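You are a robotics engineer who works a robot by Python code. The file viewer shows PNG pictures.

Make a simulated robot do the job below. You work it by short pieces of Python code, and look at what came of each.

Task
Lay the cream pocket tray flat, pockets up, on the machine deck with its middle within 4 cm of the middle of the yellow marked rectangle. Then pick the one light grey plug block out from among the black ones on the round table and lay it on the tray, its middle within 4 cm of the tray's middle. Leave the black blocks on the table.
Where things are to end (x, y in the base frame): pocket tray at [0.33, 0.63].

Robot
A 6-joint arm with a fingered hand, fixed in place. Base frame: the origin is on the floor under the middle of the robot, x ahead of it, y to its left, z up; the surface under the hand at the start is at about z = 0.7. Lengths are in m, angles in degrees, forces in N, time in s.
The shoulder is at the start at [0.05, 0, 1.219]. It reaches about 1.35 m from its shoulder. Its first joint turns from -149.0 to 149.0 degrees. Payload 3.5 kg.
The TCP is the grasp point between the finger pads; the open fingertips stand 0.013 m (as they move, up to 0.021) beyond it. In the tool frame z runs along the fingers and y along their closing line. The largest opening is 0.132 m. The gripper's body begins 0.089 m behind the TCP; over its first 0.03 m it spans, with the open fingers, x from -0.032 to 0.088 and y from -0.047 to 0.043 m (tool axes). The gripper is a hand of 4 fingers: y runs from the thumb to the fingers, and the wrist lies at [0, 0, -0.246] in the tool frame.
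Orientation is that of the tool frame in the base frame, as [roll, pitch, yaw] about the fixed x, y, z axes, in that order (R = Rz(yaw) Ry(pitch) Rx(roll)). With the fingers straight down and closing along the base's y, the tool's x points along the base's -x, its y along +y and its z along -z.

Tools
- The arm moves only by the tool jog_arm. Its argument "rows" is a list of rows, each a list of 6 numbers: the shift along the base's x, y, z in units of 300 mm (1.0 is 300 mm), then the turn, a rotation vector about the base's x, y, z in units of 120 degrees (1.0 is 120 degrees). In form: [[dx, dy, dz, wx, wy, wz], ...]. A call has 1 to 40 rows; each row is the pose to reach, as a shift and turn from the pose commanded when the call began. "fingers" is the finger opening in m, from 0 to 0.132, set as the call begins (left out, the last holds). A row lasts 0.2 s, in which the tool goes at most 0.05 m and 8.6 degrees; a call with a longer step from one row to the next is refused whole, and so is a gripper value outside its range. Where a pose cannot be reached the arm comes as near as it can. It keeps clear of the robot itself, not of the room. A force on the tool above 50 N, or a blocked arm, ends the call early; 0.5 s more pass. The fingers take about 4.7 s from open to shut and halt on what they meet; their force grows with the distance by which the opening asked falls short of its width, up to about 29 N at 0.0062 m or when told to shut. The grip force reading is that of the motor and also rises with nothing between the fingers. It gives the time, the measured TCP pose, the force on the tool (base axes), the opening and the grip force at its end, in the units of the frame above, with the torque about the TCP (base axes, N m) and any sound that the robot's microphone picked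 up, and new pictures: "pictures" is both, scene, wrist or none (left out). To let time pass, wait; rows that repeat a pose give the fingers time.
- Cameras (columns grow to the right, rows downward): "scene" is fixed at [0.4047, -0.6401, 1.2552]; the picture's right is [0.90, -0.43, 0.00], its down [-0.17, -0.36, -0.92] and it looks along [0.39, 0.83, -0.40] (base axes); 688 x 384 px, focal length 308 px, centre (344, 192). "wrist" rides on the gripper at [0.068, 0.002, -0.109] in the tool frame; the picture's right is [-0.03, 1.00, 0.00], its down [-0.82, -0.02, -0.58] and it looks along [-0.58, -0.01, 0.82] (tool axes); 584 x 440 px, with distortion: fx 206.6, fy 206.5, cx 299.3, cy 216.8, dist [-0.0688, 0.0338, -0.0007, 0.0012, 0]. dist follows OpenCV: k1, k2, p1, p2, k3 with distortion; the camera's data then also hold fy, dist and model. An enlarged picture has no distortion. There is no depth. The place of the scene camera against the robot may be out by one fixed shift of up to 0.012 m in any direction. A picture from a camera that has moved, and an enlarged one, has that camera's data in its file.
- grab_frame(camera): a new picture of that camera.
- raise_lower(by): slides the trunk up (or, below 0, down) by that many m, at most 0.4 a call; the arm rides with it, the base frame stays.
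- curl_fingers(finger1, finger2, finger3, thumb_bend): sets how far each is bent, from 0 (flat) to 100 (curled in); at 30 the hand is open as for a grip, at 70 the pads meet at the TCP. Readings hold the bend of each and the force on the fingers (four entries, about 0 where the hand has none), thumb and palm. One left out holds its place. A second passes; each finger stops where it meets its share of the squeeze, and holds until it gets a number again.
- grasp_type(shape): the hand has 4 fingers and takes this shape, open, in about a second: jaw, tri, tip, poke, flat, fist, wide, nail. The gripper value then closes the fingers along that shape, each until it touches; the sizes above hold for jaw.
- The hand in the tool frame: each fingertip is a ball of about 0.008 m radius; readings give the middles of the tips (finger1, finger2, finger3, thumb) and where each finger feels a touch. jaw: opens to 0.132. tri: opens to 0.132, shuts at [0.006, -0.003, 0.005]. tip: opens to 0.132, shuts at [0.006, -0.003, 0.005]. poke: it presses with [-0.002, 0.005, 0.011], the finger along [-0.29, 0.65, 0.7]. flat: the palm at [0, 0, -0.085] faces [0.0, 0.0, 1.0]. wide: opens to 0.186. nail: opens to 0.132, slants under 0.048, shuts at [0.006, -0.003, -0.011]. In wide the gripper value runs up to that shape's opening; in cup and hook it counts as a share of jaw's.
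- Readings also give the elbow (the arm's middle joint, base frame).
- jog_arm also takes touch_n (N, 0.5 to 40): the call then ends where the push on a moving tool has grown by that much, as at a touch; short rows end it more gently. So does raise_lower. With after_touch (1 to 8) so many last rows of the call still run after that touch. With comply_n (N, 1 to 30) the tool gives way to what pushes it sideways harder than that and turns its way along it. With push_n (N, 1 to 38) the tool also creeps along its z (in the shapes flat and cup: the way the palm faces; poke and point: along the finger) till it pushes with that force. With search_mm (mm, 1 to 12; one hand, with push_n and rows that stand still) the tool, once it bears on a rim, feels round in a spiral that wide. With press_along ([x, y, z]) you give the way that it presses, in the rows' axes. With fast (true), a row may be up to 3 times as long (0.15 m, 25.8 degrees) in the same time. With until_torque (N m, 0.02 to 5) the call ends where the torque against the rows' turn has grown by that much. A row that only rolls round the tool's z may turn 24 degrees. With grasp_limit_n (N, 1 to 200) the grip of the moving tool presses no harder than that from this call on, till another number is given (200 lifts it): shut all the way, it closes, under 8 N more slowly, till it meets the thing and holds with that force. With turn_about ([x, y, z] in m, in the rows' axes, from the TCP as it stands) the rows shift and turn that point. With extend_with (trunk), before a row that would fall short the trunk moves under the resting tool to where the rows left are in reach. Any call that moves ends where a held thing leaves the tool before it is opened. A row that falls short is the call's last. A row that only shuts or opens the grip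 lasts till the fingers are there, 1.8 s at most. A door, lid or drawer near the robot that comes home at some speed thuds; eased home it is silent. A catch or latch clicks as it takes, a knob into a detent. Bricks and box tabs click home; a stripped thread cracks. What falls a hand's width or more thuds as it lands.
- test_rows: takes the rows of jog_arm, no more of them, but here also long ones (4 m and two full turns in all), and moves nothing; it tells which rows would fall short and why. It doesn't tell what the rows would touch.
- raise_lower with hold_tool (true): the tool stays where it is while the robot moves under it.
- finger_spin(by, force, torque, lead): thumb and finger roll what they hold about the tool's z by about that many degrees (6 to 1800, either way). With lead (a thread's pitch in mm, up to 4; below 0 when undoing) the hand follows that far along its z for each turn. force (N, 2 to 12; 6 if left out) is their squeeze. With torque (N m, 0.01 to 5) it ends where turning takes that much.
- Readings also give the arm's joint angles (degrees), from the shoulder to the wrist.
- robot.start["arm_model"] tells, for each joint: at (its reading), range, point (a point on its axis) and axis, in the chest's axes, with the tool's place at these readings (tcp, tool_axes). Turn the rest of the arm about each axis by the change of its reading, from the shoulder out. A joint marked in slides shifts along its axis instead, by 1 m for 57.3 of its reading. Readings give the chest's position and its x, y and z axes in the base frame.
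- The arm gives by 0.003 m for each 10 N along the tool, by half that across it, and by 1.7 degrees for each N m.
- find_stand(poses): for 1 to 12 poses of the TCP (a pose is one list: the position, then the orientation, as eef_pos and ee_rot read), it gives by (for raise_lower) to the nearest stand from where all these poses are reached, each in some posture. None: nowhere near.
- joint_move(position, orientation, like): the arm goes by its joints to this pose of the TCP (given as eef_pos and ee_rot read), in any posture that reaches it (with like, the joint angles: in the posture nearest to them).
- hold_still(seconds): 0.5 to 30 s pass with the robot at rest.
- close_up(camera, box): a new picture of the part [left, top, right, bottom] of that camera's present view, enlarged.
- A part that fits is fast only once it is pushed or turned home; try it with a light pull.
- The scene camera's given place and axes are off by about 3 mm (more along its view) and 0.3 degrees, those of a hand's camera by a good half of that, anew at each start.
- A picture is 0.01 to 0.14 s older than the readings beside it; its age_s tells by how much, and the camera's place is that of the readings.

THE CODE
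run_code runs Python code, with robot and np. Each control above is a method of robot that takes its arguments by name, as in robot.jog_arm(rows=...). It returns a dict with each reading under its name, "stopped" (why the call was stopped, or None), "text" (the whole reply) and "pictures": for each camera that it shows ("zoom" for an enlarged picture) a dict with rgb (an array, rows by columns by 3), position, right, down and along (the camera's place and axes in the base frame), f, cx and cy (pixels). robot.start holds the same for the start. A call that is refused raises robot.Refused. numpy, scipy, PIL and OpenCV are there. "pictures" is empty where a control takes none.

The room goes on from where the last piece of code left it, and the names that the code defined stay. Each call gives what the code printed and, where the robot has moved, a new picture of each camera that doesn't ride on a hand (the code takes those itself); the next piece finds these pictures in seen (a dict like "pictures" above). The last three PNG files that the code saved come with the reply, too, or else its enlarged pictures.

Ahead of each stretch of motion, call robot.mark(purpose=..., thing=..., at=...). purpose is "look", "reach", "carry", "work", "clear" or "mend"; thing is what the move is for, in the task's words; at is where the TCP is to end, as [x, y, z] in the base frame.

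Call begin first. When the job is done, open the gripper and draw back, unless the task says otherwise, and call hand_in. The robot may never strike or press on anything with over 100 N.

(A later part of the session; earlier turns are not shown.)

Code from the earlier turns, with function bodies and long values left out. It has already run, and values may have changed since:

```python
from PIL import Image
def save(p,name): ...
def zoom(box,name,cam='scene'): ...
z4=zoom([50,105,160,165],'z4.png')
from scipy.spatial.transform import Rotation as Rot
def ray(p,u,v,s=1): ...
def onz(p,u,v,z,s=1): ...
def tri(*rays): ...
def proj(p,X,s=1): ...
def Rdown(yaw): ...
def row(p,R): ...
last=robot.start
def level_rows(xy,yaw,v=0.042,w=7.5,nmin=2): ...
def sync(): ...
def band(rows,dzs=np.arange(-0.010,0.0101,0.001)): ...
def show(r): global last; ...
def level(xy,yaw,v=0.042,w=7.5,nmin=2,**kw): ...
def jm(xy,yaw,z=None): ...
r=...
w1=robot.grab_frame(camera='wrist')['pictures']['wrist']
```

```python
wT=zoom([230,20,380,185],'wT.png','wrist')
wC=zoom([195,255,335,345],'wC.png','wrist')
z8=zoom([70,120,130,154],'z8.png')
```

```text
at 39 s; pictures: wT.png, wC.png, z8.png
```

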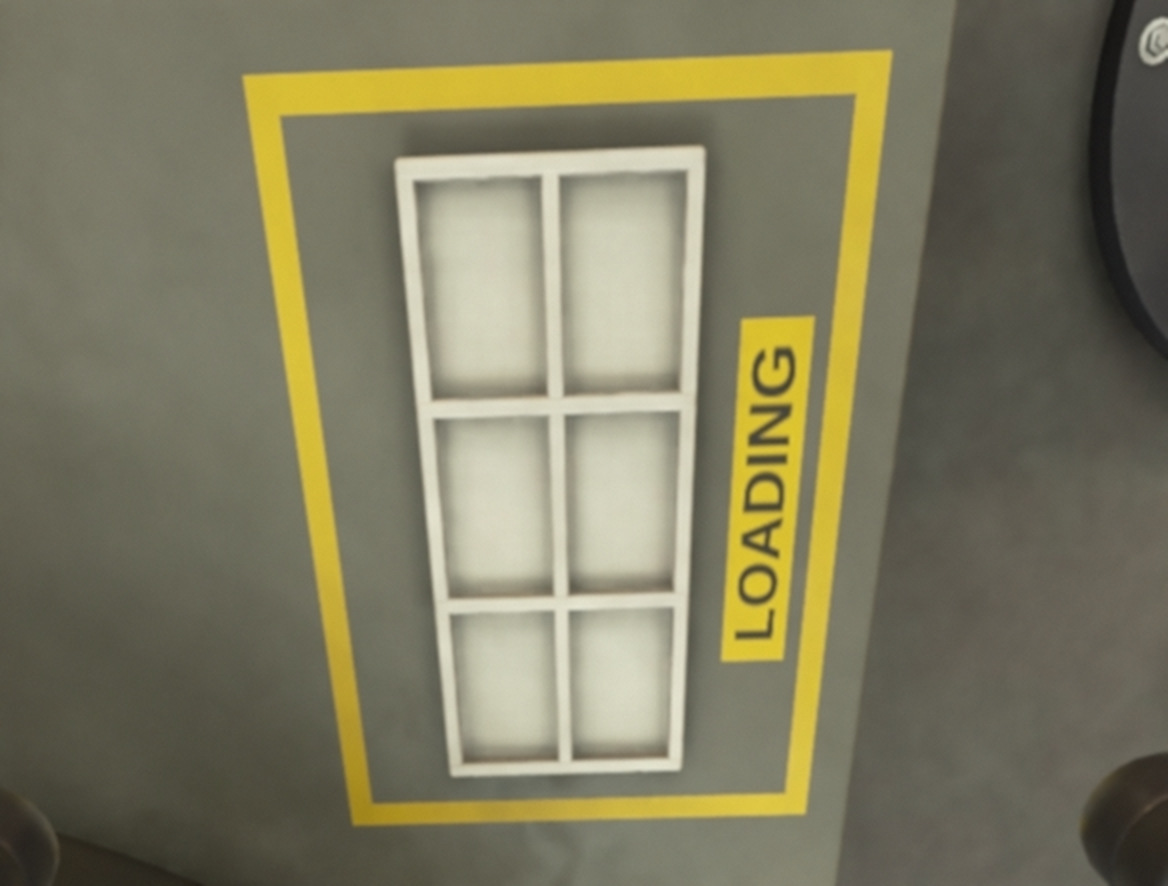

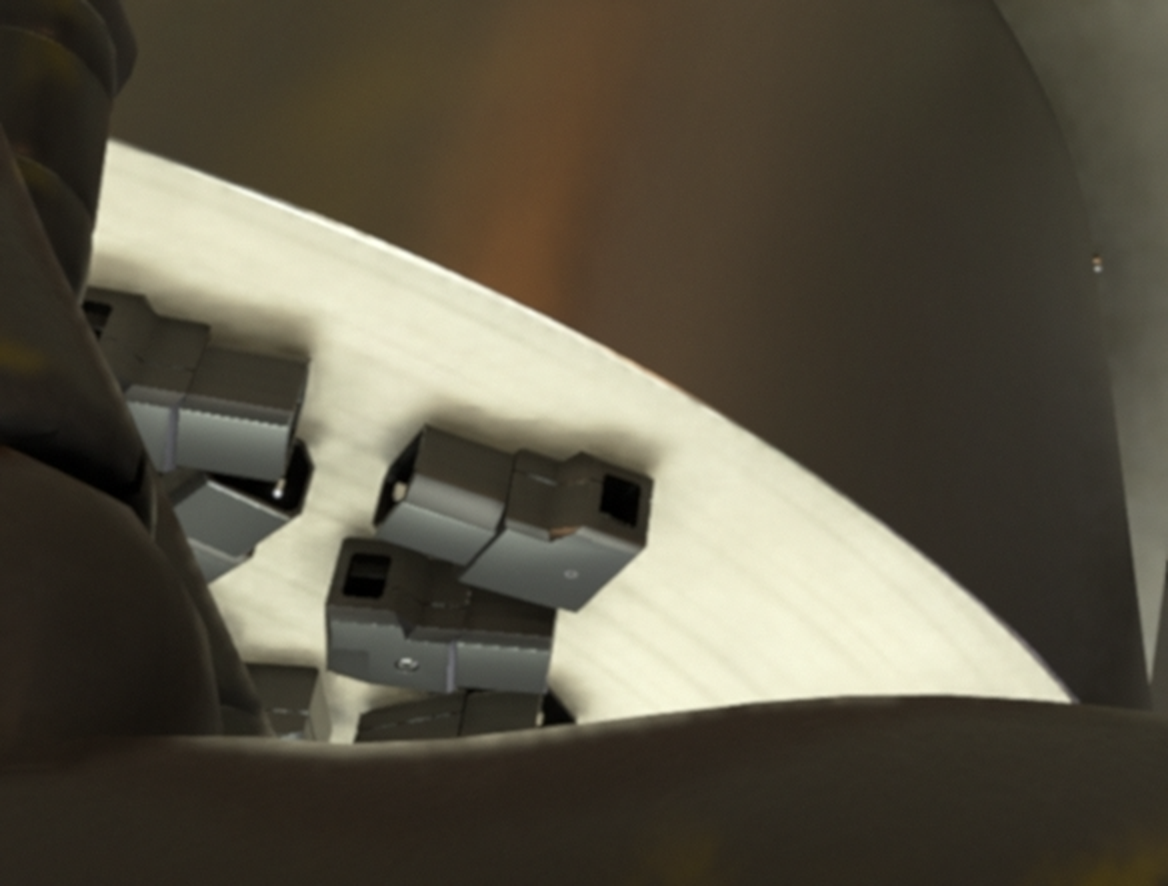

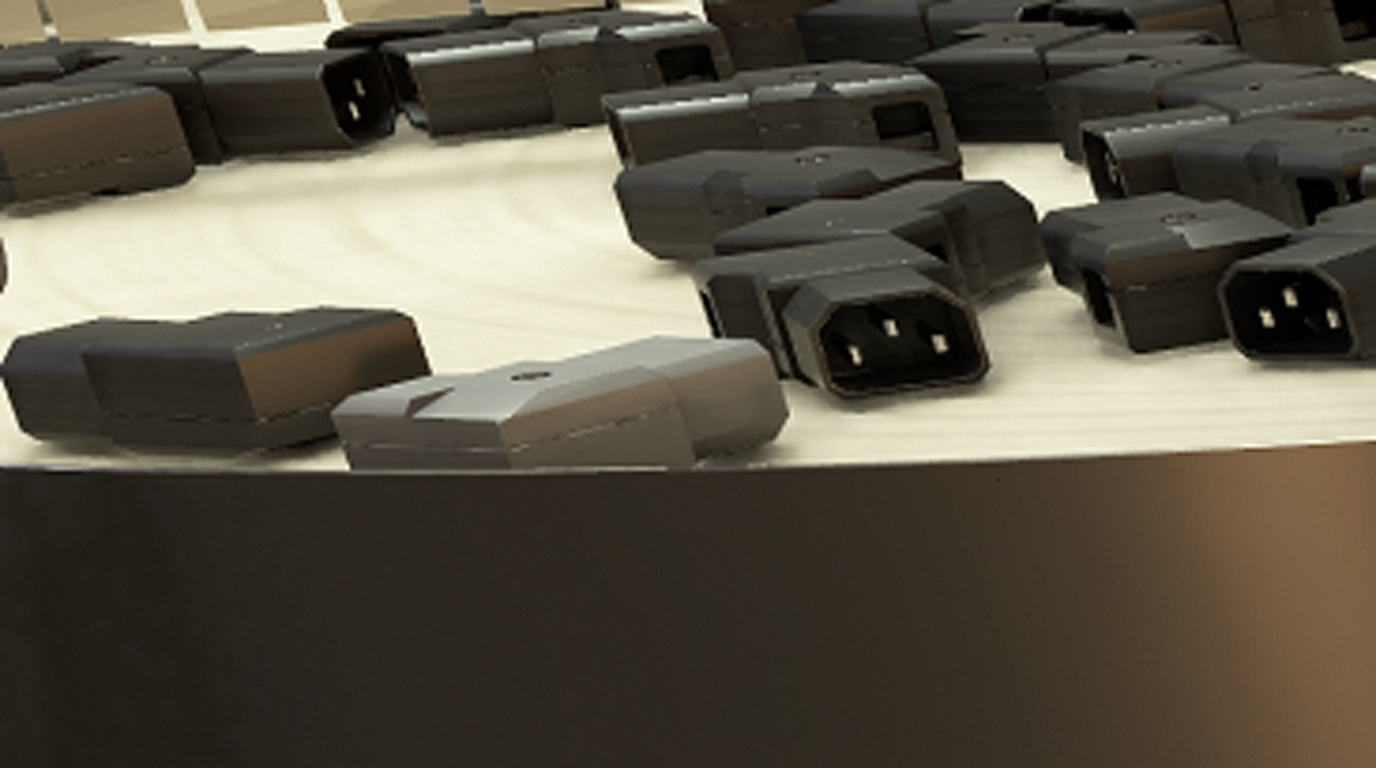

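```python
print(tri(ray(wC,620,499,2),ray(z4,1118,413,2)), tri(ray(wC,571,574,2),ray(z4,1130,364,2)))
TT=np.array([onz(wT,u,v,0.7148,2) for u,v in [(395,158),(706,145),(682,770),(450,777)]]);tc=TT.mean(0);print(TT,tc,np.degrees(np.arctan2(*(TT[2]+TT[3]-TT[1]-TT[0])[1::-1])))
RR=np.array([onz(wT,u,v,0.700,2) for u,v in [(243,75),(893,49),(806,814),(353,827)]]);print(RR.mean(0))
for z in (0.95,0.955,0.96): print(z,[onz(z8,u,v,z,2) for u,v in [(530,376),(425,412),(703,338),(278,326),(870,280)]])
```

```text
(array([0.1697, 0.8849, 0.948 ]), [0.0019, 0.0019]) (array([0.1749, 0.8937, 0.9631]), [0.003, 0.003])
[[0.4405 0.5892 0.7148]
 [0.3697 0.5176 0.7148]
 [0.2213 0.6643 0.7148]
 [0.2927 0.7365 0.7148]] [0.331  0.6269 0.7148] 135.20697238480506
[0.3252 0.6248 0.7   ]
0.95 [array([-0.004 ,  0.9646,  0.95  ]), array([-0.0144,  0.9388,  0.95  ]), array([0.0181, 0.988 , 0.95  ]), array([-0.0577,  1.0347,  0.95  ]), array([0.0365, 1.0338, 0.95  ])]
0.955 [array([0.0027, 0.9383, 0.955 ]), array([-0.0075,  0.9129,  0.955 ]), array([0.0245, 0.9613, 0.955 ]), array([-0.0501,  1.0073,  0.955 ]), array([0.0426, 1.0064, 0.955 ])]
0.96 [array([0.0094, 0.912 , 0.96  ]), array([-0.0006,  0.887 ,  0.96  ]), array([0.0308, 0.9346, 0.96  ]), array([-0.0425,  0.9798,  0.96  ]), array([0.0486, 0.9789, 0.96  ])]
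at 39 s; pictures: none, as the robot has not moved
```

```python
robot.mark(purpose='reach',thing='light grey plug block',at=[0.013,0.910,0.955])
r=jm([0.018,0.900],60)
w2=robot.grab_frame(camera='wrist')['pictures']['wrist']; save(w2,'w1.png'); Image.open('w1.png').resize((1168,880),Image.LANCZOS).save('w1.png')
wD=zoom([215,85,385,215],'wD.png','wrist')
```

```text
{'stopped': None, 'clock': 41.4, 'eef_pos': [0.0169, 0.9004, 1.0557], 'ee_rot': [-179.8, 0.2, -120.0], 'contact_force': [-0.2, -0.2, 0.2], 'finger_gap': 0.1228, 'grip_force': 0.1, 'finger forces': [0.1, 0.0, 0.0, 0.0, 0.0, 0.1], 'joint angles': [-92.1, 0.0, 12.1, 12.1, -0.2, -90.0, -57.9], 'trunk travel left (down, up)': [-0.966, 0.004]}
at 41 s; pictures: scene, w1.png, wD.png
```

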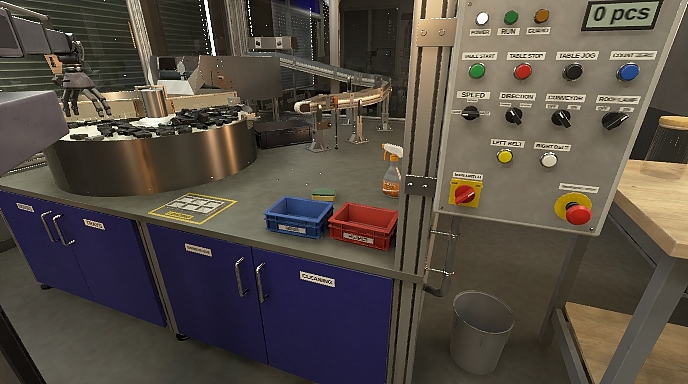

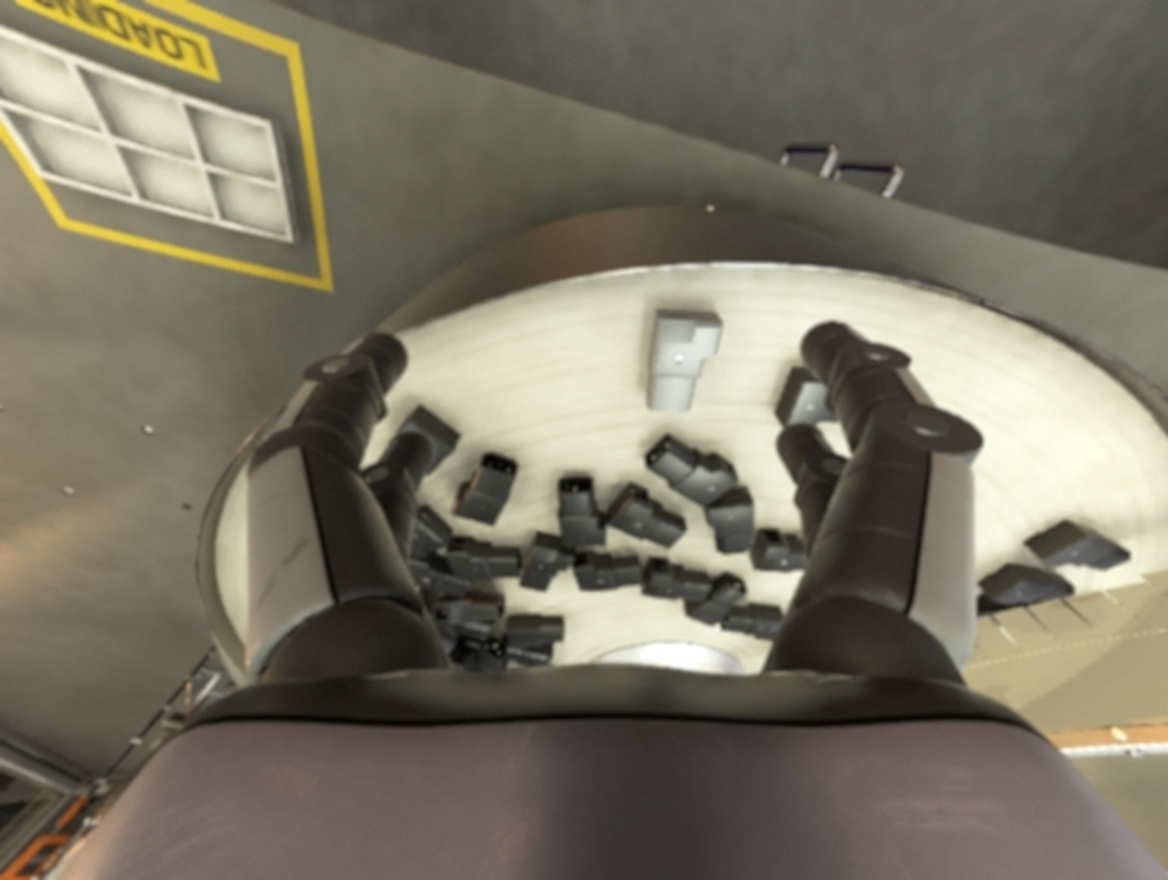

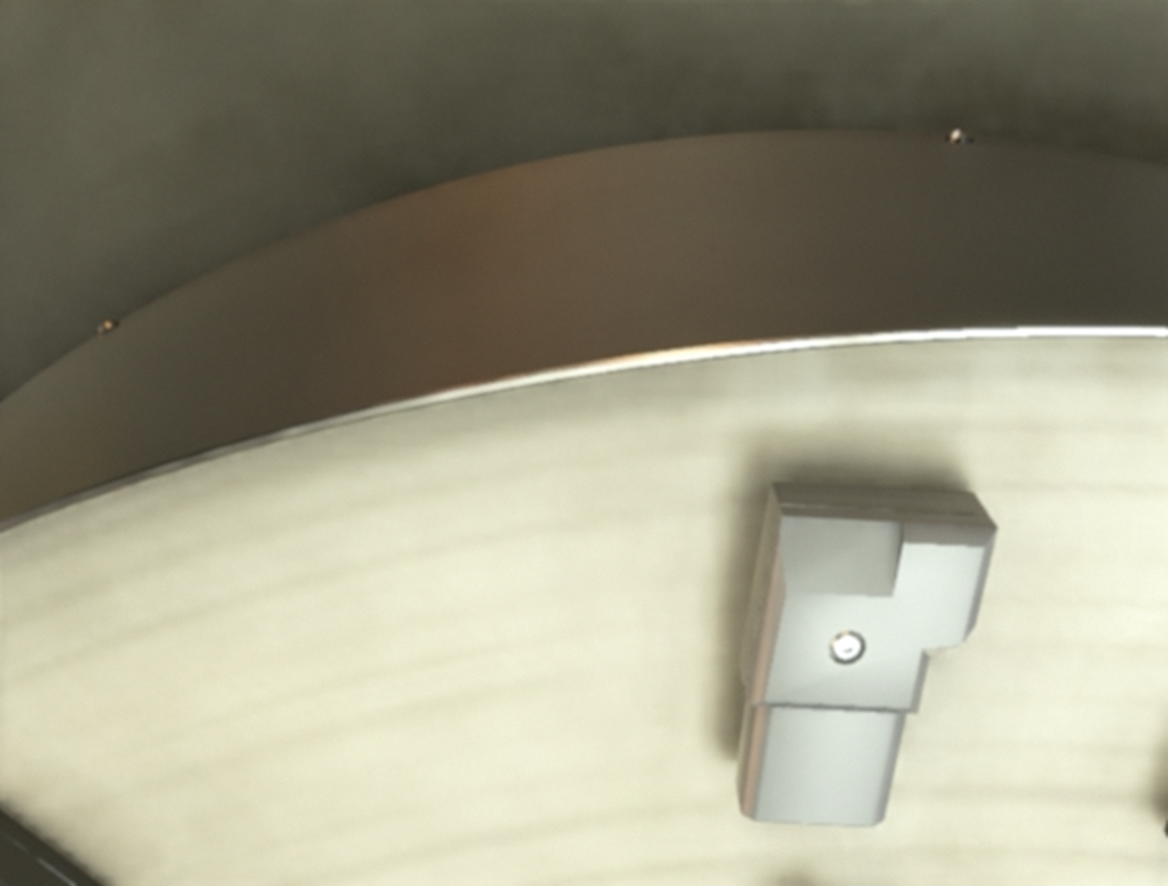

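```python
S=tri(ray(wD,847,647,2),ray(z8,530,376,2));print(S)
print(tri(ray(wD,781,515,2),ray(z8,498,422,2)),tri(ray(wD,997,528,2),ray(z8,332,412,2)))
zt=S[0][2]
pts=dict(rr=(781,515),rl=(997,528),step=(968,642),step2=(928,652),shl=(917,712),shr=(750,703),nl=(884,822),nr=(742,815))
G={k:onz(wD,u,v,zt-0.002,2) for k,(u,v) in pts.items()}
ang=np.degrees(np.arctan2(*(G['shr']-G['rr'])[1::-1])); ang2=np.degrees(np.arctan2(*(G['rl']-G['rr'])[1::-1]))-90;print(ang,ang2)
A=np.radians((ang+ang2)/2);e=np.array([np.cos(A),np.sin(A),0]);n=np.array([-e[1],e[0],0])
for k,p in G.items(): print(k,p,round((p-G['rr'])@e,4),round((p-G['rr'])@n,4))
for z in (0.935,0.938,0.941): 
    p=onz(wD,773,483,z,2); print('bottom',z,(p-G['rr'])@e,(p-G['rr'])@n)
for nm,(u,v,z) in dict(blackL1=(792,367,zt-0.02),blackL2=(777,410,zt-0.02),blackF=(667,434,zt-0.02),rim=(690,264,0.95)).items():
    p=onz(w2,u,v,z,2);print(nm,p,round((p-G['rr'])@e,4),round((p-G['rr'])@n,4))
wE=zoom([300,135,420,225],'wE.png','wrist')
```

```text
(array([-0.0026,  0.951 ,  0.9521]), [0.0021, 0.0021])
(array([-0.0031,  0.9256,  0.9492]), [0.0022, 0.0022]) (array([-0.032 ,  0.9455,  0.9498]), [0.0023, 0.0023])
54.2045211224703 55.11468041539456
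rr [-0.0052  0.9245  0.9501] 0.0 0.0
rl [-0.0342  0.9447  0.9501] -0.0003 0.0354
step [-0.0225  0.9611  0.9501] 0.0198 0.0353
step2 [-0.016   0.9593  0.9501] 0.0221 0.0289
shl [-0.0097  0.969   0.9501] 0.0337 0.0294
shr [0.0147 0.952  0.9501] 0.034 -0.0003
nl [0.0047 0.9871 0.9501] 0.0568 0.0281
nr [0.0266 0.9719 0.9501] 0.0571 0.0015
bottom 0.935 -0.00021559092909025746 0.0003730416210515233
bottom 0.938 -0.0011861956299544574 -0.00011362763163882902
bottom 0.941 -0.002156800330818751 -0.0006002968843292413
blackL1 [-0.062   1.0023  0.9321] 0.0306 0.0913
blackL2 [-0.0439  1.0287  0.9321] 0.0626 0.0918
blackF [0.0283 1.0078 0.9321] 0.0874 0.0208
rim [-0.0313  0.907   0.95  ] -0.0293 0.0112
at 41 s; pictures: wE.png
```

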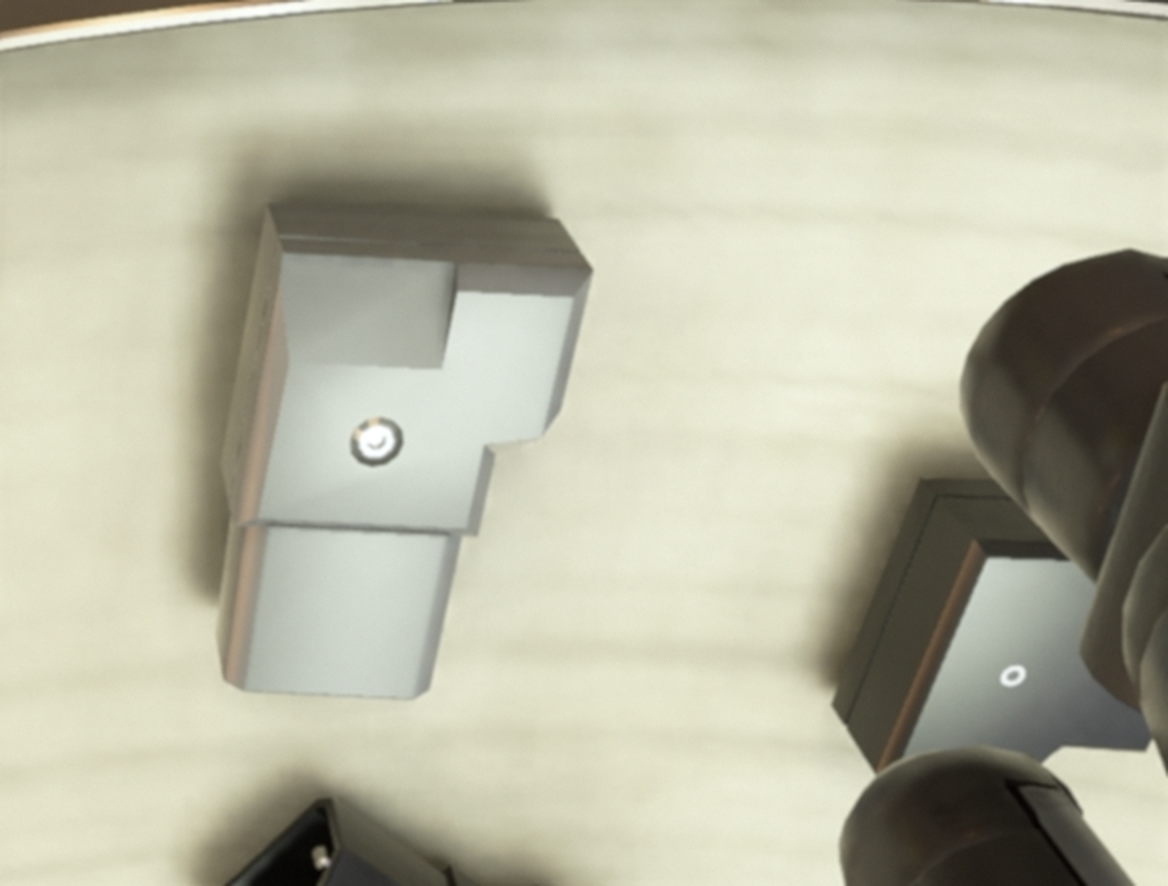

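```python
print('black bottom',tri(ray(wE,922,478,2),ray(z8,262,452,2)),'black screw',tri(ray(wE,1013,676,2),ray(z8,278,326,2)))
bc=G['rr']+0.0285*e+0.0163*n;print(bc)
robot.mark(purpose='reach',thing='light grey plug block',at=[float(bc[0]),float(bc[1]),0.950])
r=level(bc[:2],54,nmin=9,fingers=0.062)
if r is not None and np.linalg.norm(np.array(r['eef_pos'][:2])-bc[:2])<0.006:
    r=robot.raise_lower(by=float(0.985-r['eef_pos'][2])); show(r); print(r['fingertips'])
w3=robot.grab_frame(camera='wrist')['pictures']['wrist']
wF=zoom([225,115,385,250],'wF.png','wrist')
z9=zoom([65,112,135,152],'z9.png')
```

```text
black bottom (array([-0.0598,  1.0024,  0.9327]), [0.0022, 0.0022]) black screw (array([-0.0575,  1.0233,  0.9518]), [0.0029, 0.0029])
[-0.002   0.9572  0.9501]
band [-0.002, -0.0015, -0.001, -0.0005, 0.0, 0.0005, 0.001, 0.0015, 0.002]
{'stopped': None, 'clock': 43.5, 'eef_pos': [-0.0005, 0.9551, 1.0558], 'ee_rot': [-179.7, -0.2, -125.9], 'contact_force': [0.0, 0.1, 0.8], 'finger_gap': 0.0615, 'grip_force': 0.1, 'finger forces': [0.0, 0.0, 0.0, 0.0, 0.0, 0.1], 'joint angles': [-93.1, 0.0, 13.7, 13.7, -0.2, -90.2, -51.0], 'trunk travel left (down, up)': [-0.966, 0.004]}
  >> joints allow a turn about the tool's z of: [220.0, -120.0]
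{'stopped': None, 'clock': 44.9, 'eef_pos': [-0.0005, 0.956, 0.9845], 'ee_rot': [-179.8, -0.1, -125.9], 'contact_force': [0.0, 0.0, -1.0], 'finger_gap': 0.0615, 'grip_force': 0.0, 'finger forces': [0.0, 0.0, 0.0, 0.0, 0.1, 0.1], 'joint angles': [-93.1, 0.0, 13.7, 13.7, -0.2, -90.2, -51.0], 'trunk travel left (down, up)': [-0.895, 0.075]}
[[0.0181, 0.0384, 0.0046], [-0.0179, 0.0387, 0.0046], [-0.0182, -0.0381, 0.006], [0.0182, -0.0394, 0.0043]]
at 45 s; pictures: scene, wF.png, z9.png
```

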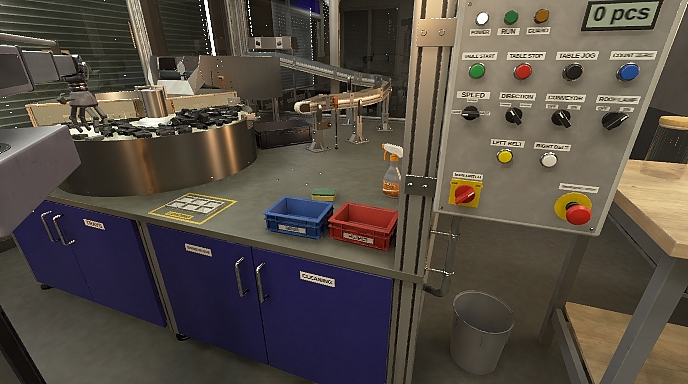

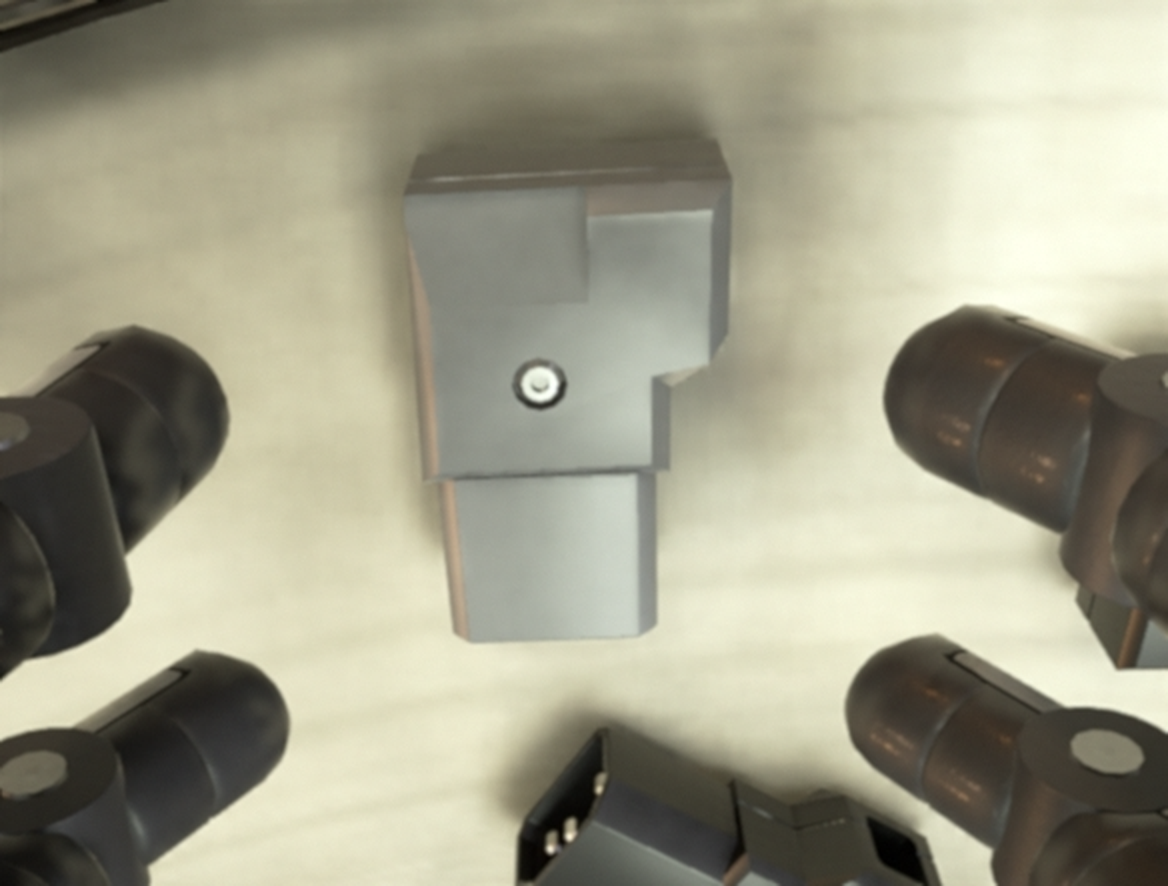

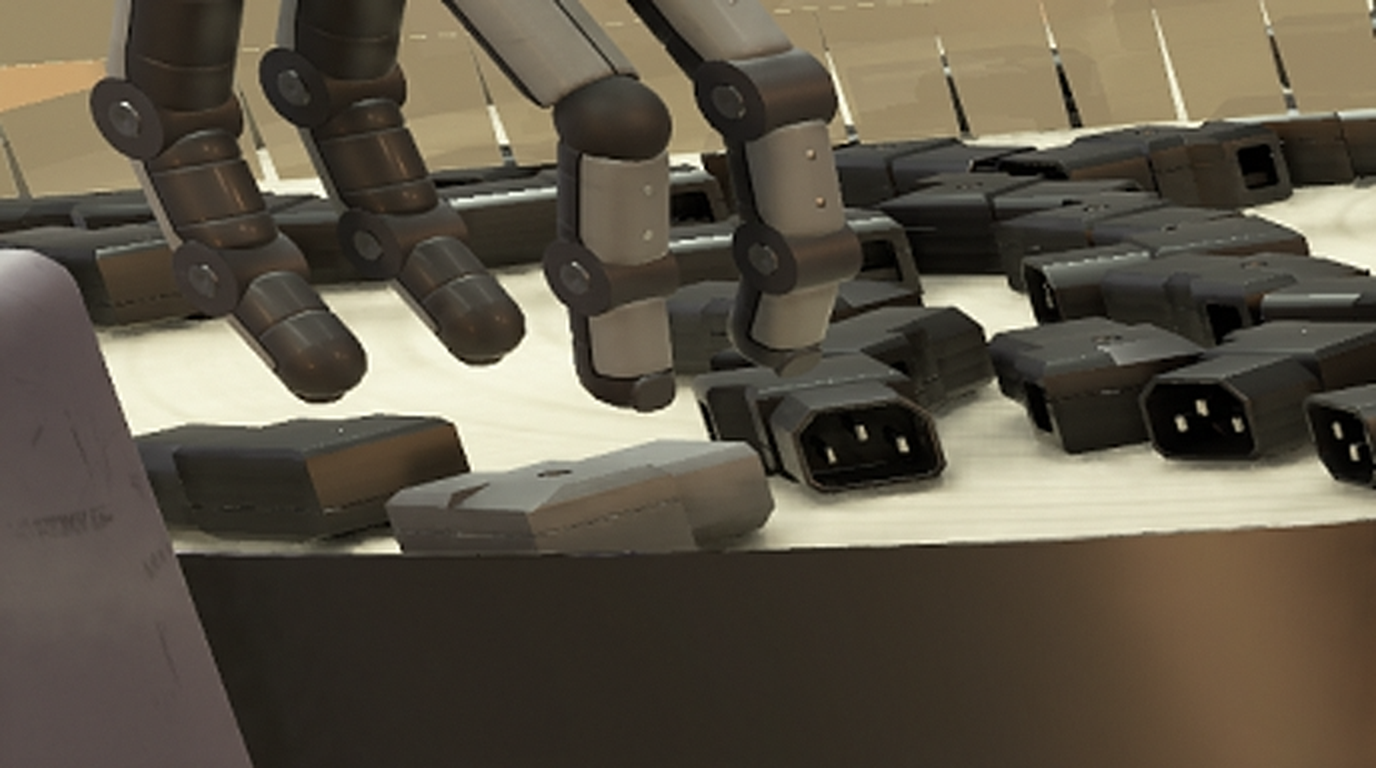

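```python
def totool(X,r=None):
    r=r or last; return Rot.from_euler('xyz',r['ee_rot'],degrees=True).inv().apply(np.array(X)-np.array(r['eef_pos']))
def tobase(X,r=None):
    r=r or last; return Rot.from_euler('xyz',r['ee_rot'],degrees=True).apply(np.array(X))+np.array(r['eef_pos'])
for nm,a_,b_ in [('screw',(376,441),(539,383)),('rr',(283,252),(404,195)),('rl',(593,269),(732,178)),('rr_b',(270,203),(417,155)),('rl_b',(558,218),(717,138)),('noseL',(415,699),(639,636)),('noseR',(243,691),(468,641)),('notch',(442,368),(588,301))]:
    X,res=tri(ray(wE,*a_,2),ray(wF,*b_,2));print(nm,X,res,totool(X))
tips=tobase(last['fingertips']);print(proj(z9,tips,2));print(proj(wF,tips,2))
print(tri(ray(z9,555,472,2),ray(wF,539,383,2)), tri(ray(z9,325,358,2),ray(wF,975,395,2)),tips[0],tri(ray(z9,483,322,2),ray(wF,920,710,2)),tips[1])
```

```text
screw [-0.0047  0.9499  0.9523] [0.0001, 0.0001] [ 0.0073 -0.0001  0.0322]
rr [-0.0053  0.9252  0.9487] [0.0, 0.0] [ 0.0277 -0.0141  0.0359]
rl [-0.0344  0.9448  0.9498] [0.0001, 0.0001] [0.0289 0.021  0.0346]
rr_b [-0.0056  0.925   0.9333] [0.0001, 0.0001] [ 0.0281 -0.0139  0.0513]
rl_b [-0.0345  0.9451  0.932 ] [0.0001, 0.0001] [0.0287 0.0213 0.0524]
noseL [0.0065 0.9859 0.9515] [0.0001, 0.0001] [-0.0284  0.012   0.0329]
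noseR [0.0249 0.9732 0.9514] [0.0002, 0.0002] [-0.0289 -0.0103  0.0331]
notch [-0.015   0.9453  0.953 ] [0.0, 0.0] [0.0171 0.0056 0.0315]
[[288.6297 354.1605]
 [444.9197 319.3037]
 [745.1471 338.0606]
 [594.7631 366.3384]]
[[950.8873 385.1129]
 [903.1605 697.7697]
 [198.458  706.4088]
 [111.365  404.8987]]
(array([-0.0024,  0.9509,  0.952 ]), [0.0023, 0.0023]) (array([-0.0407,  0.9687,  0.977 ]), [0.003, 0.003]) [-0.0422  0.9638  0.9798] (array([-0.019 ,  1.    ,  0.9763]), [0.0025, 0.0025]) [-0.0213  0.9932  0.9797]
at 45 s; pictures: none, as the robot has not moved
```

```python
r=robot.raise_lower(by=float(0.9497-last['eef_pos'][2]),touch_n=4); show(r)
if not r['stopped']:
    r=robot.jog_arm(rows=[[0]*6]*5,fingers=0.016,grasp_limit_n=7); show(r); print(r['fingertips'])
wG=zoom([225,125,385,260],'wG.png','wrist')
z9=zoom([65,112,135,152],'z9.png')
```

```text
{'stopped': None, 'clock': 47.5, 'eef_pos': [-0.0016, 0.9555, 0.9488], 'ee_rot': [-179.8, -0.1, -125.9], 'contact_force': [0.4, -0.4, -0.3], 'finger_gap': 0.0615, 'grip_force': 0.1, 'finger forces': [0.0, 0.0, 0.0, 0.1, 0.1, 0.0], 'joint angles': [-93.1, 0.0, 13.7, 13.7, -0.2, -90.2, -51.0], 'trunk travel left (down, up)': [-0.861, 0.109]}
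{'stopped': None, 'clock': 49.3, 'eef_pos': [-0.0016, 0.9554, 0.9491], 'ee_rot': [-179.8, -0.1, -125.9], 'contact_force': [-0.2, -0.4, -0.5], 'finger_gap': 0.0308, 'grip_force': 6.9, 'finger forces': [6.4, 3.0, 3.5, 0.1, 5.6, 0.1], 'joint angles': [-93.1, 0.0, 13.7, 13.7, -0.2, -90.2, -51.0], 'trunk travel left (down, up)': [-0.861, 0.109]}
  >> mean force: [-0.09, -0.2, 0.44]
  >> touch: [[0.0181, 0.0177, 0.0046], [-0.0198, 0.0123, 0.0037], [-0.017, -0.0142, 0.0044], [0.0171, -0.0166, 0.0052]]
  >> joints allow a turn about the tool's z of: [220.0, -120.0]
[[0.0177, 0.0243, 0.005], [-0.0182, 0.0176, 0.0041], [-0.0176, -0.0207, 0.0046], [0.0174, -0.0226, 0.0053]]
at 49 s; pictures: scene, wG.png, z9.png
```

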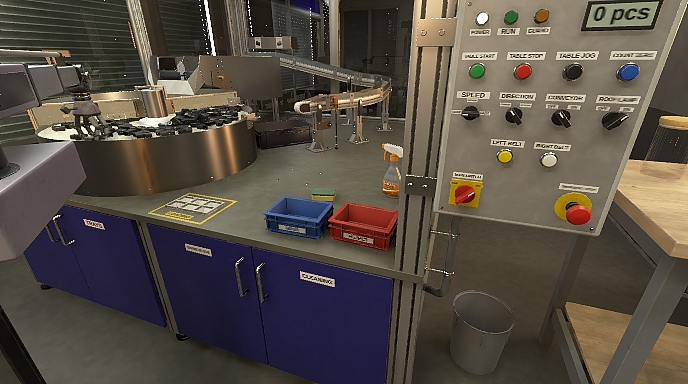

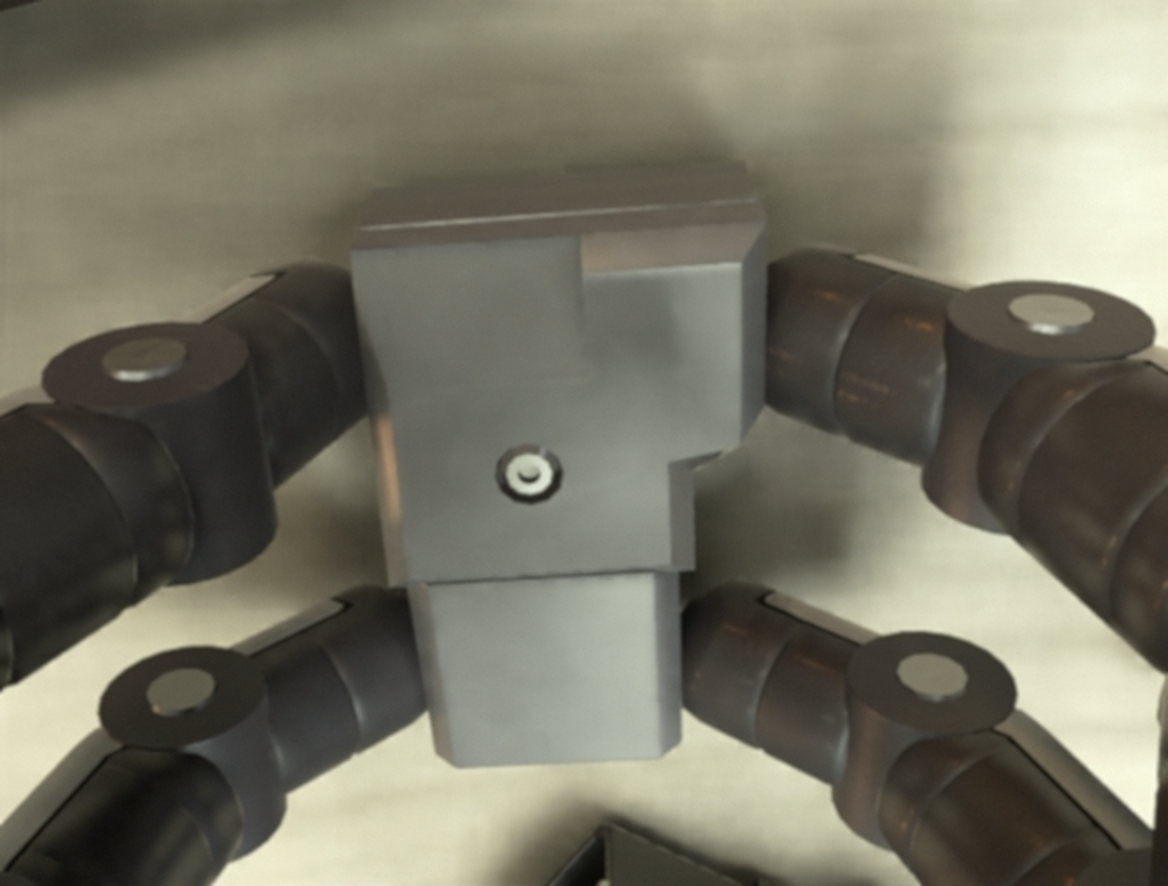

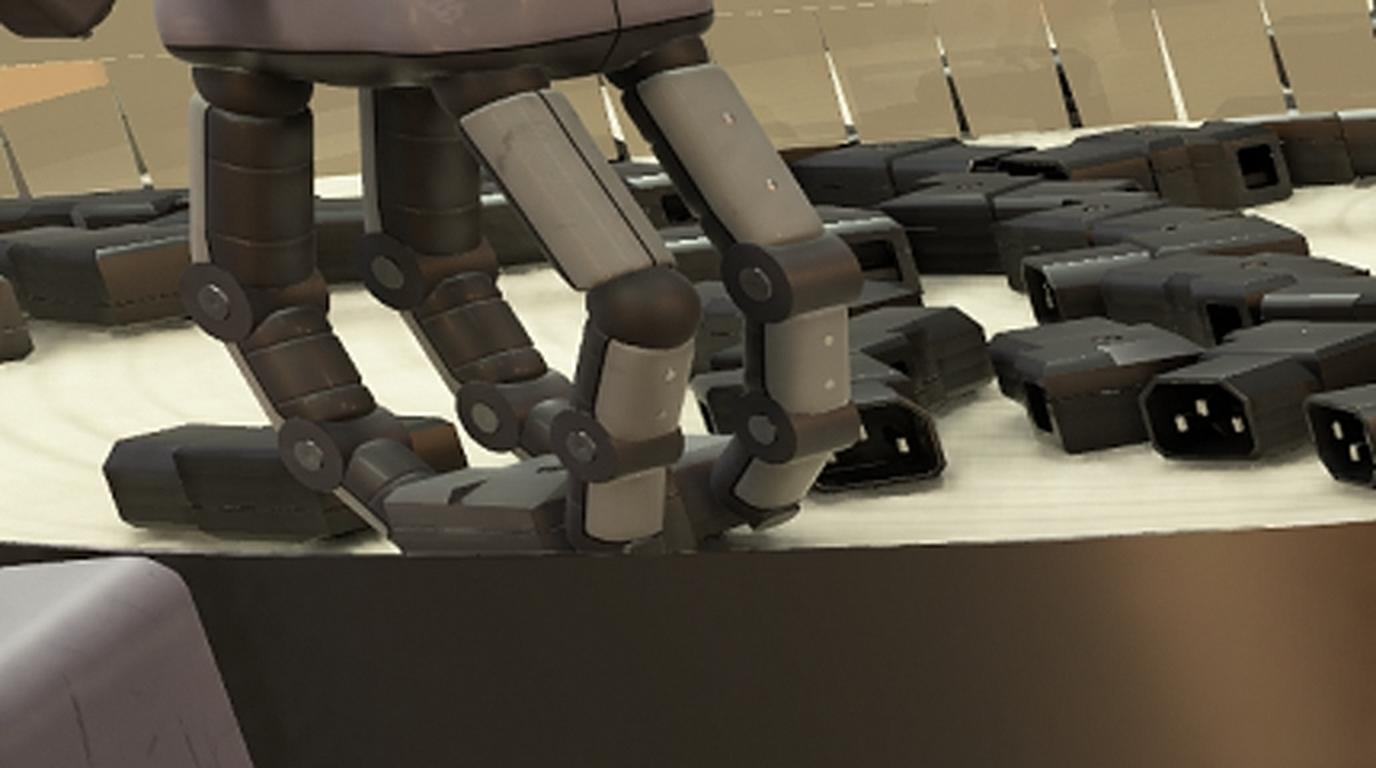

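```python
rG=last
Bk={k:totool(onz(wG,u,v,z,2),rG) for k,(u,v,z) in dict(rr=(352,249,0.9487),rl=(766,221,0.9495),noseL=(662,757,0.9515),noseR=(455,767,0.9515),screw=(529,474,0.9523)).items()};print(Bk)
pk=np.array([0.3310,0.6288])-0.0233*np.array([0.7071,0.7071])
robot.mark(purpose='carry',thing='light grey plug block',at=[float(pk[0]),float(pk[1]),0.726])
r=robot.raise_lower(by=0.052,touch_n=30); show(r)
def held(r): return r['finger_gap']>0.026 and not r['stopped'] and sum(r['finger forces'])>10
if held(r):
    r=jm(pk,135)
    if held(r) and np.linalg.norm(np.array(r['eef_pos'][:2])-pk)<0.01:
        r=robot.raise_lower(by=float(0.765-r['eef_pos'][2])); show(r)
w4=robot.grab_frame(camera='wrist')['pictures']['wrist']; save(w4,'w1.png'); Image.open('w1.png').resize((1168,880),Image.LANCZOS).save('w1.png')
wH=zoom([190,85,410,265],'wH.png','wrist')
z9=zoom([150,175,240,225],'z9.png')
```

```text
{'rr': array([ 0.0266, -0.017 ,  0.0005]), 'rl': array([ 0.0285,  0.0184, -0.0004]), 'noseL': array([-0.0299,  0.0109, -0.0025]), 'noseR': array([-0.0309, -0.0117, -0.0024]), 'screw': array([ 0.0061, -0.0024, -0.0032])}
{'stopped': None, 'clock': 53.1, 'eef_pos': [-0.0015, 0.9566, 1.0007], 'ee_rot': [-179.8, -0.1, -125.9], 'contact_force': [-0.5, 0.5, -0.3], 'finger_gap': 0.0308, 'grip_force': 6.7, 'finger forces': [6.4, 2.9, 3.6, 0.1, 5.6, 0.0], 'joint angles': [-93.1, 0.0, 13.7, 13.7, -0.2, -90.2, -51.0], 'trunk travel left (down, up)': [-0.913, 0.057]}
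  >> touch: [[0.0183, 0.0172, 0.0051], [-0.0182, 0.0113, 0.0036], [-0.0178, -0.0152, 0.0037], [0.0181, -0.0165, 0.0056]]
{'stopped': None, 'clock': 56.1, 'eef_pos': [0.3153, 0.6126, 1.0019], 'ee_rot': [-179.9, -0.2, -45.0], 'contact_force': [0.5, 0.0, -0.4], 'finger_gap': 0.0307, 'grip_force': 7.0, 'finger forces': [6.4, 2.7, 3.2, 0.0, 5.7, 0.0], 'joint angles': [-66.7, 0.0, 5.3, 5.3, -0.2, -89.9, -158.3], 'trunk travel left (down, up)': [-0.913, 0.057]}
  >> touch: [[0.0178, 0.0183, 0.0057], [-0.0185, 0.012, 0.0036], [-0.018, -0.0146, 0.0043], [0.0177, -0.0169, 0.0048]]
{'stopped': None, 'clock': 59.3, 'eef_pos': [0.316, 0.6121, 0.7651], 'ee_rot': [-179.9, -0.2, -45.1], 'contact_force': [0.2, -0.5, -0.7], 'finger_gap': 0.0307, 'grip_force': 7.5, 'finger forces': [6.4, 2.6, 3.4, 0.0, 5.7, 0.1], 'joint angles': [-66.7, 0.0, 5.3, 5.3, -0.2, -90.0, -158.2], 'trunk travel left (down, up)': [-0.676, 0.294]}
  >> touch: [[0.0178, 0.0179, 0.0052], [-0.0185, 0.0125, 0.0046], [-0.0175, -0.0153, 0.0041], [0.018, -0.0169, 0.0043]]
at 59 s; pictures: scene, w1.png, wH.png, z9.png
```

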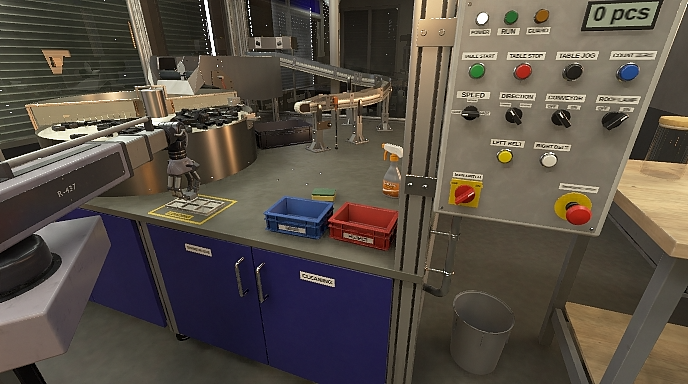

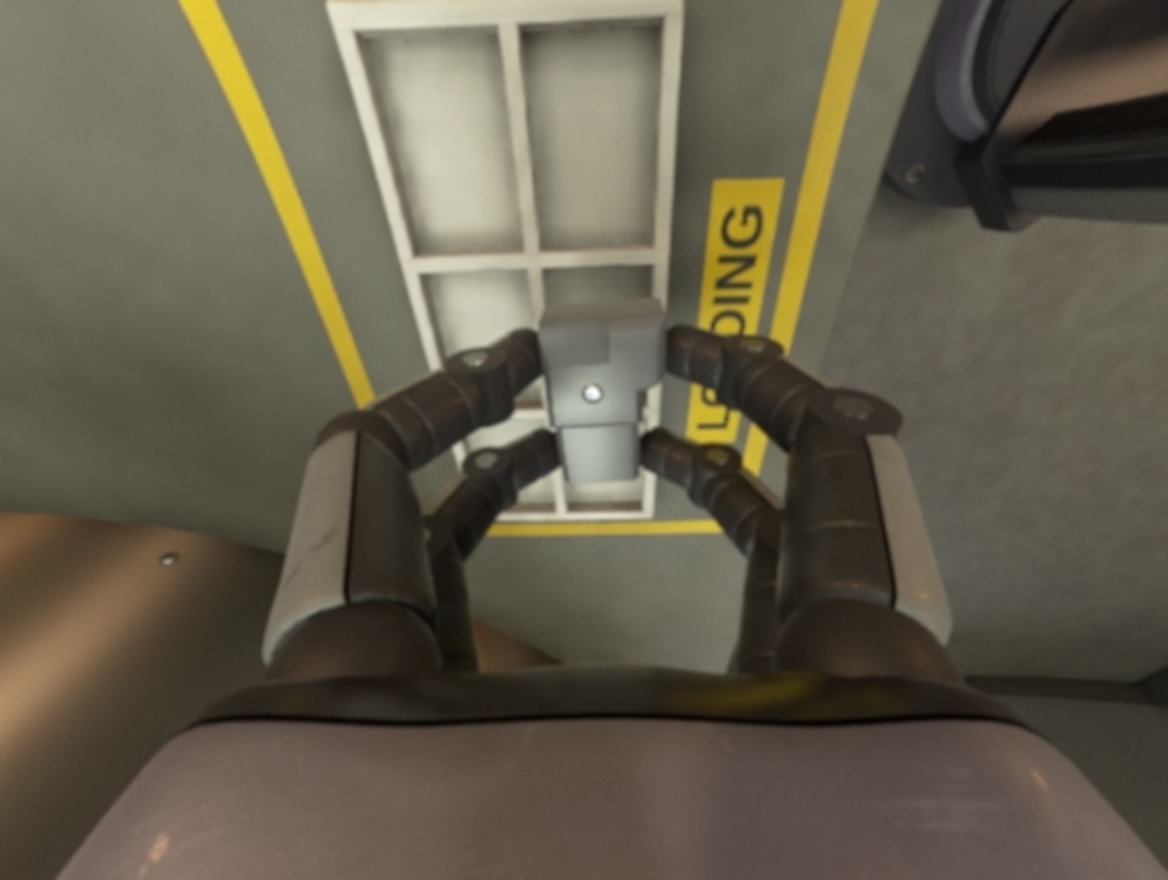

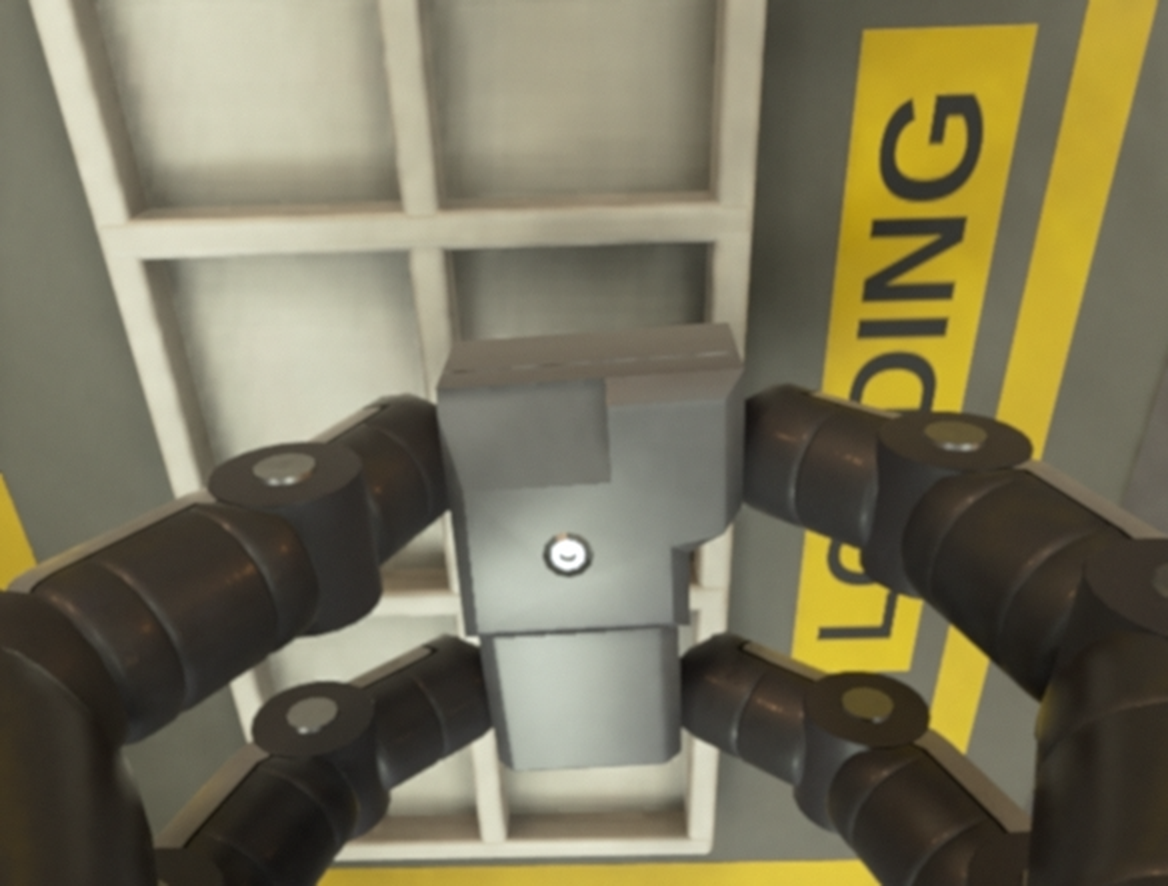

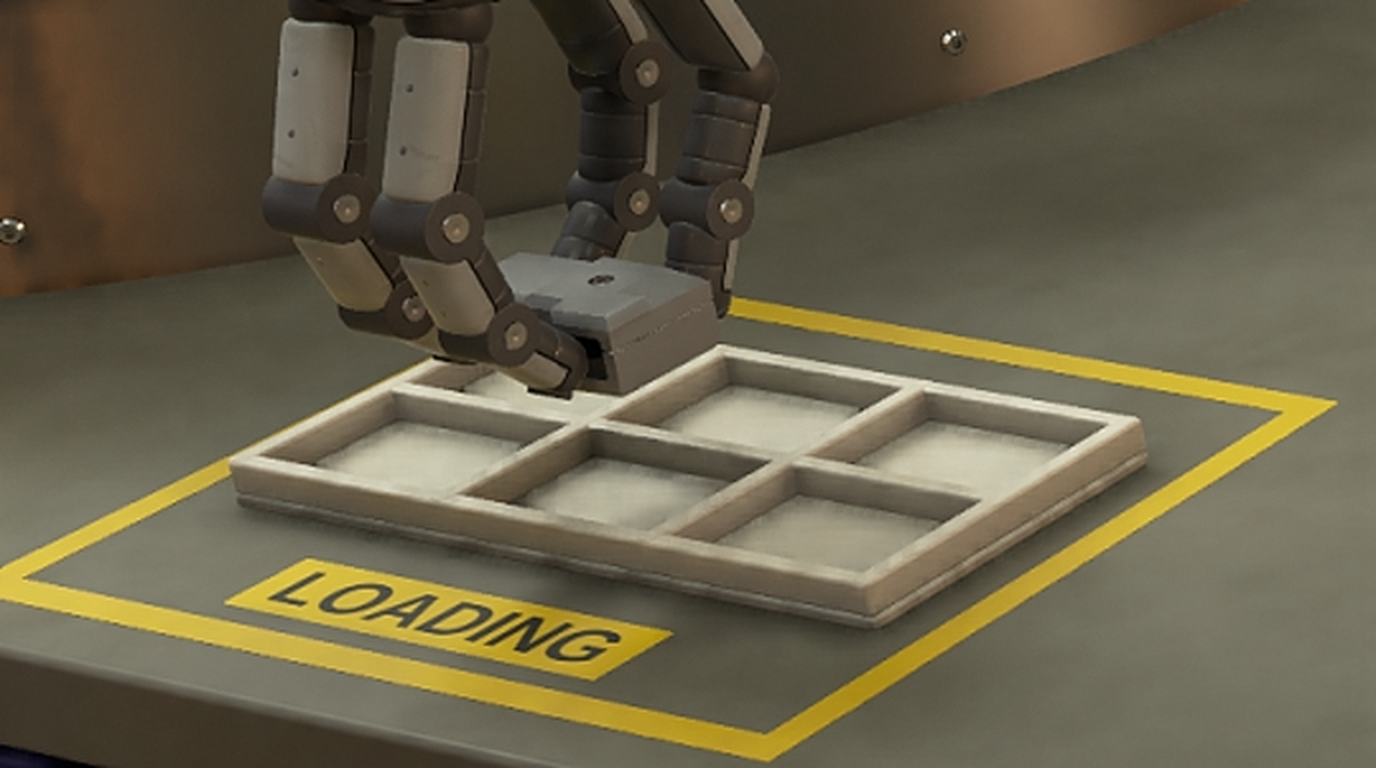

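```python
for z in (0.714,0.7152,0.716):
    Pk=[totool(onz(wH,u,v,z,2)) for u,v in [(441,249),(716,241),(703,589),(450,591),(97,228),(752,208)]];print(z,np.array(Pk)[:4].round(4).tolist(),np.linalg.norm(Pk[4]-Pk[5]))
dz=last['eef_pos'][2]-rG['eef_pos'][2]
print({k:totool(onz(wH,u,v,z+dz,2)) for k,(u,v,z) in dict(rr=(438,389,0.9487),rl=(743,367,0.9495),noseL=(668,762,0.9515),noseR=(514,769,0.9515),screw=(568,553,0.9523),rrb=(453,342,0.9328),rlb=(729,323,0.9325)).items()})
```

```text
0.714 [[0.0317, -0.0203, 0.0512], [0.0319, 0.0226, 0.0512], [-0.0313, 0.0235, 0.051], [-0.0307, -0.0251, 0.051]] 0.10081317770843282
0.7152 [[0.032, -0.0201, 0.05], [0.0322, 0.0224, 0.05], [-0.0306, 0.0233, 0.0498], [-0.0299, -0.0249, 0.0498]] 0.1000659521787841
0.716 [[0.0322, -0.02, 0.0492], [0.0324, 0.0223, 0.0492], [-0.0301, 0.0232, 0.049], [-0.0295, -0.0248, 0.049]] 0.099567801825685
{'rr': array([ 0.0279, -0.015 ,  0.0005]), 'rl': array([ 0.03  ,  0.0201, -0.0003]), 'noseL': array([-0.0277,  0.0129, -0.0025]), 'noseR': array([-0.0285, -0.0096, -0.0025]), 'screw': array([ 0.0079, -0.0005, -0.0032]), 'rrb': array([ 0.0283, -0.015 ,  0.0164]), 'rlb': array([0.0298, 0.0205, 0.0167])}
at 59 s; pictures: none, as the robot has not moved
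```

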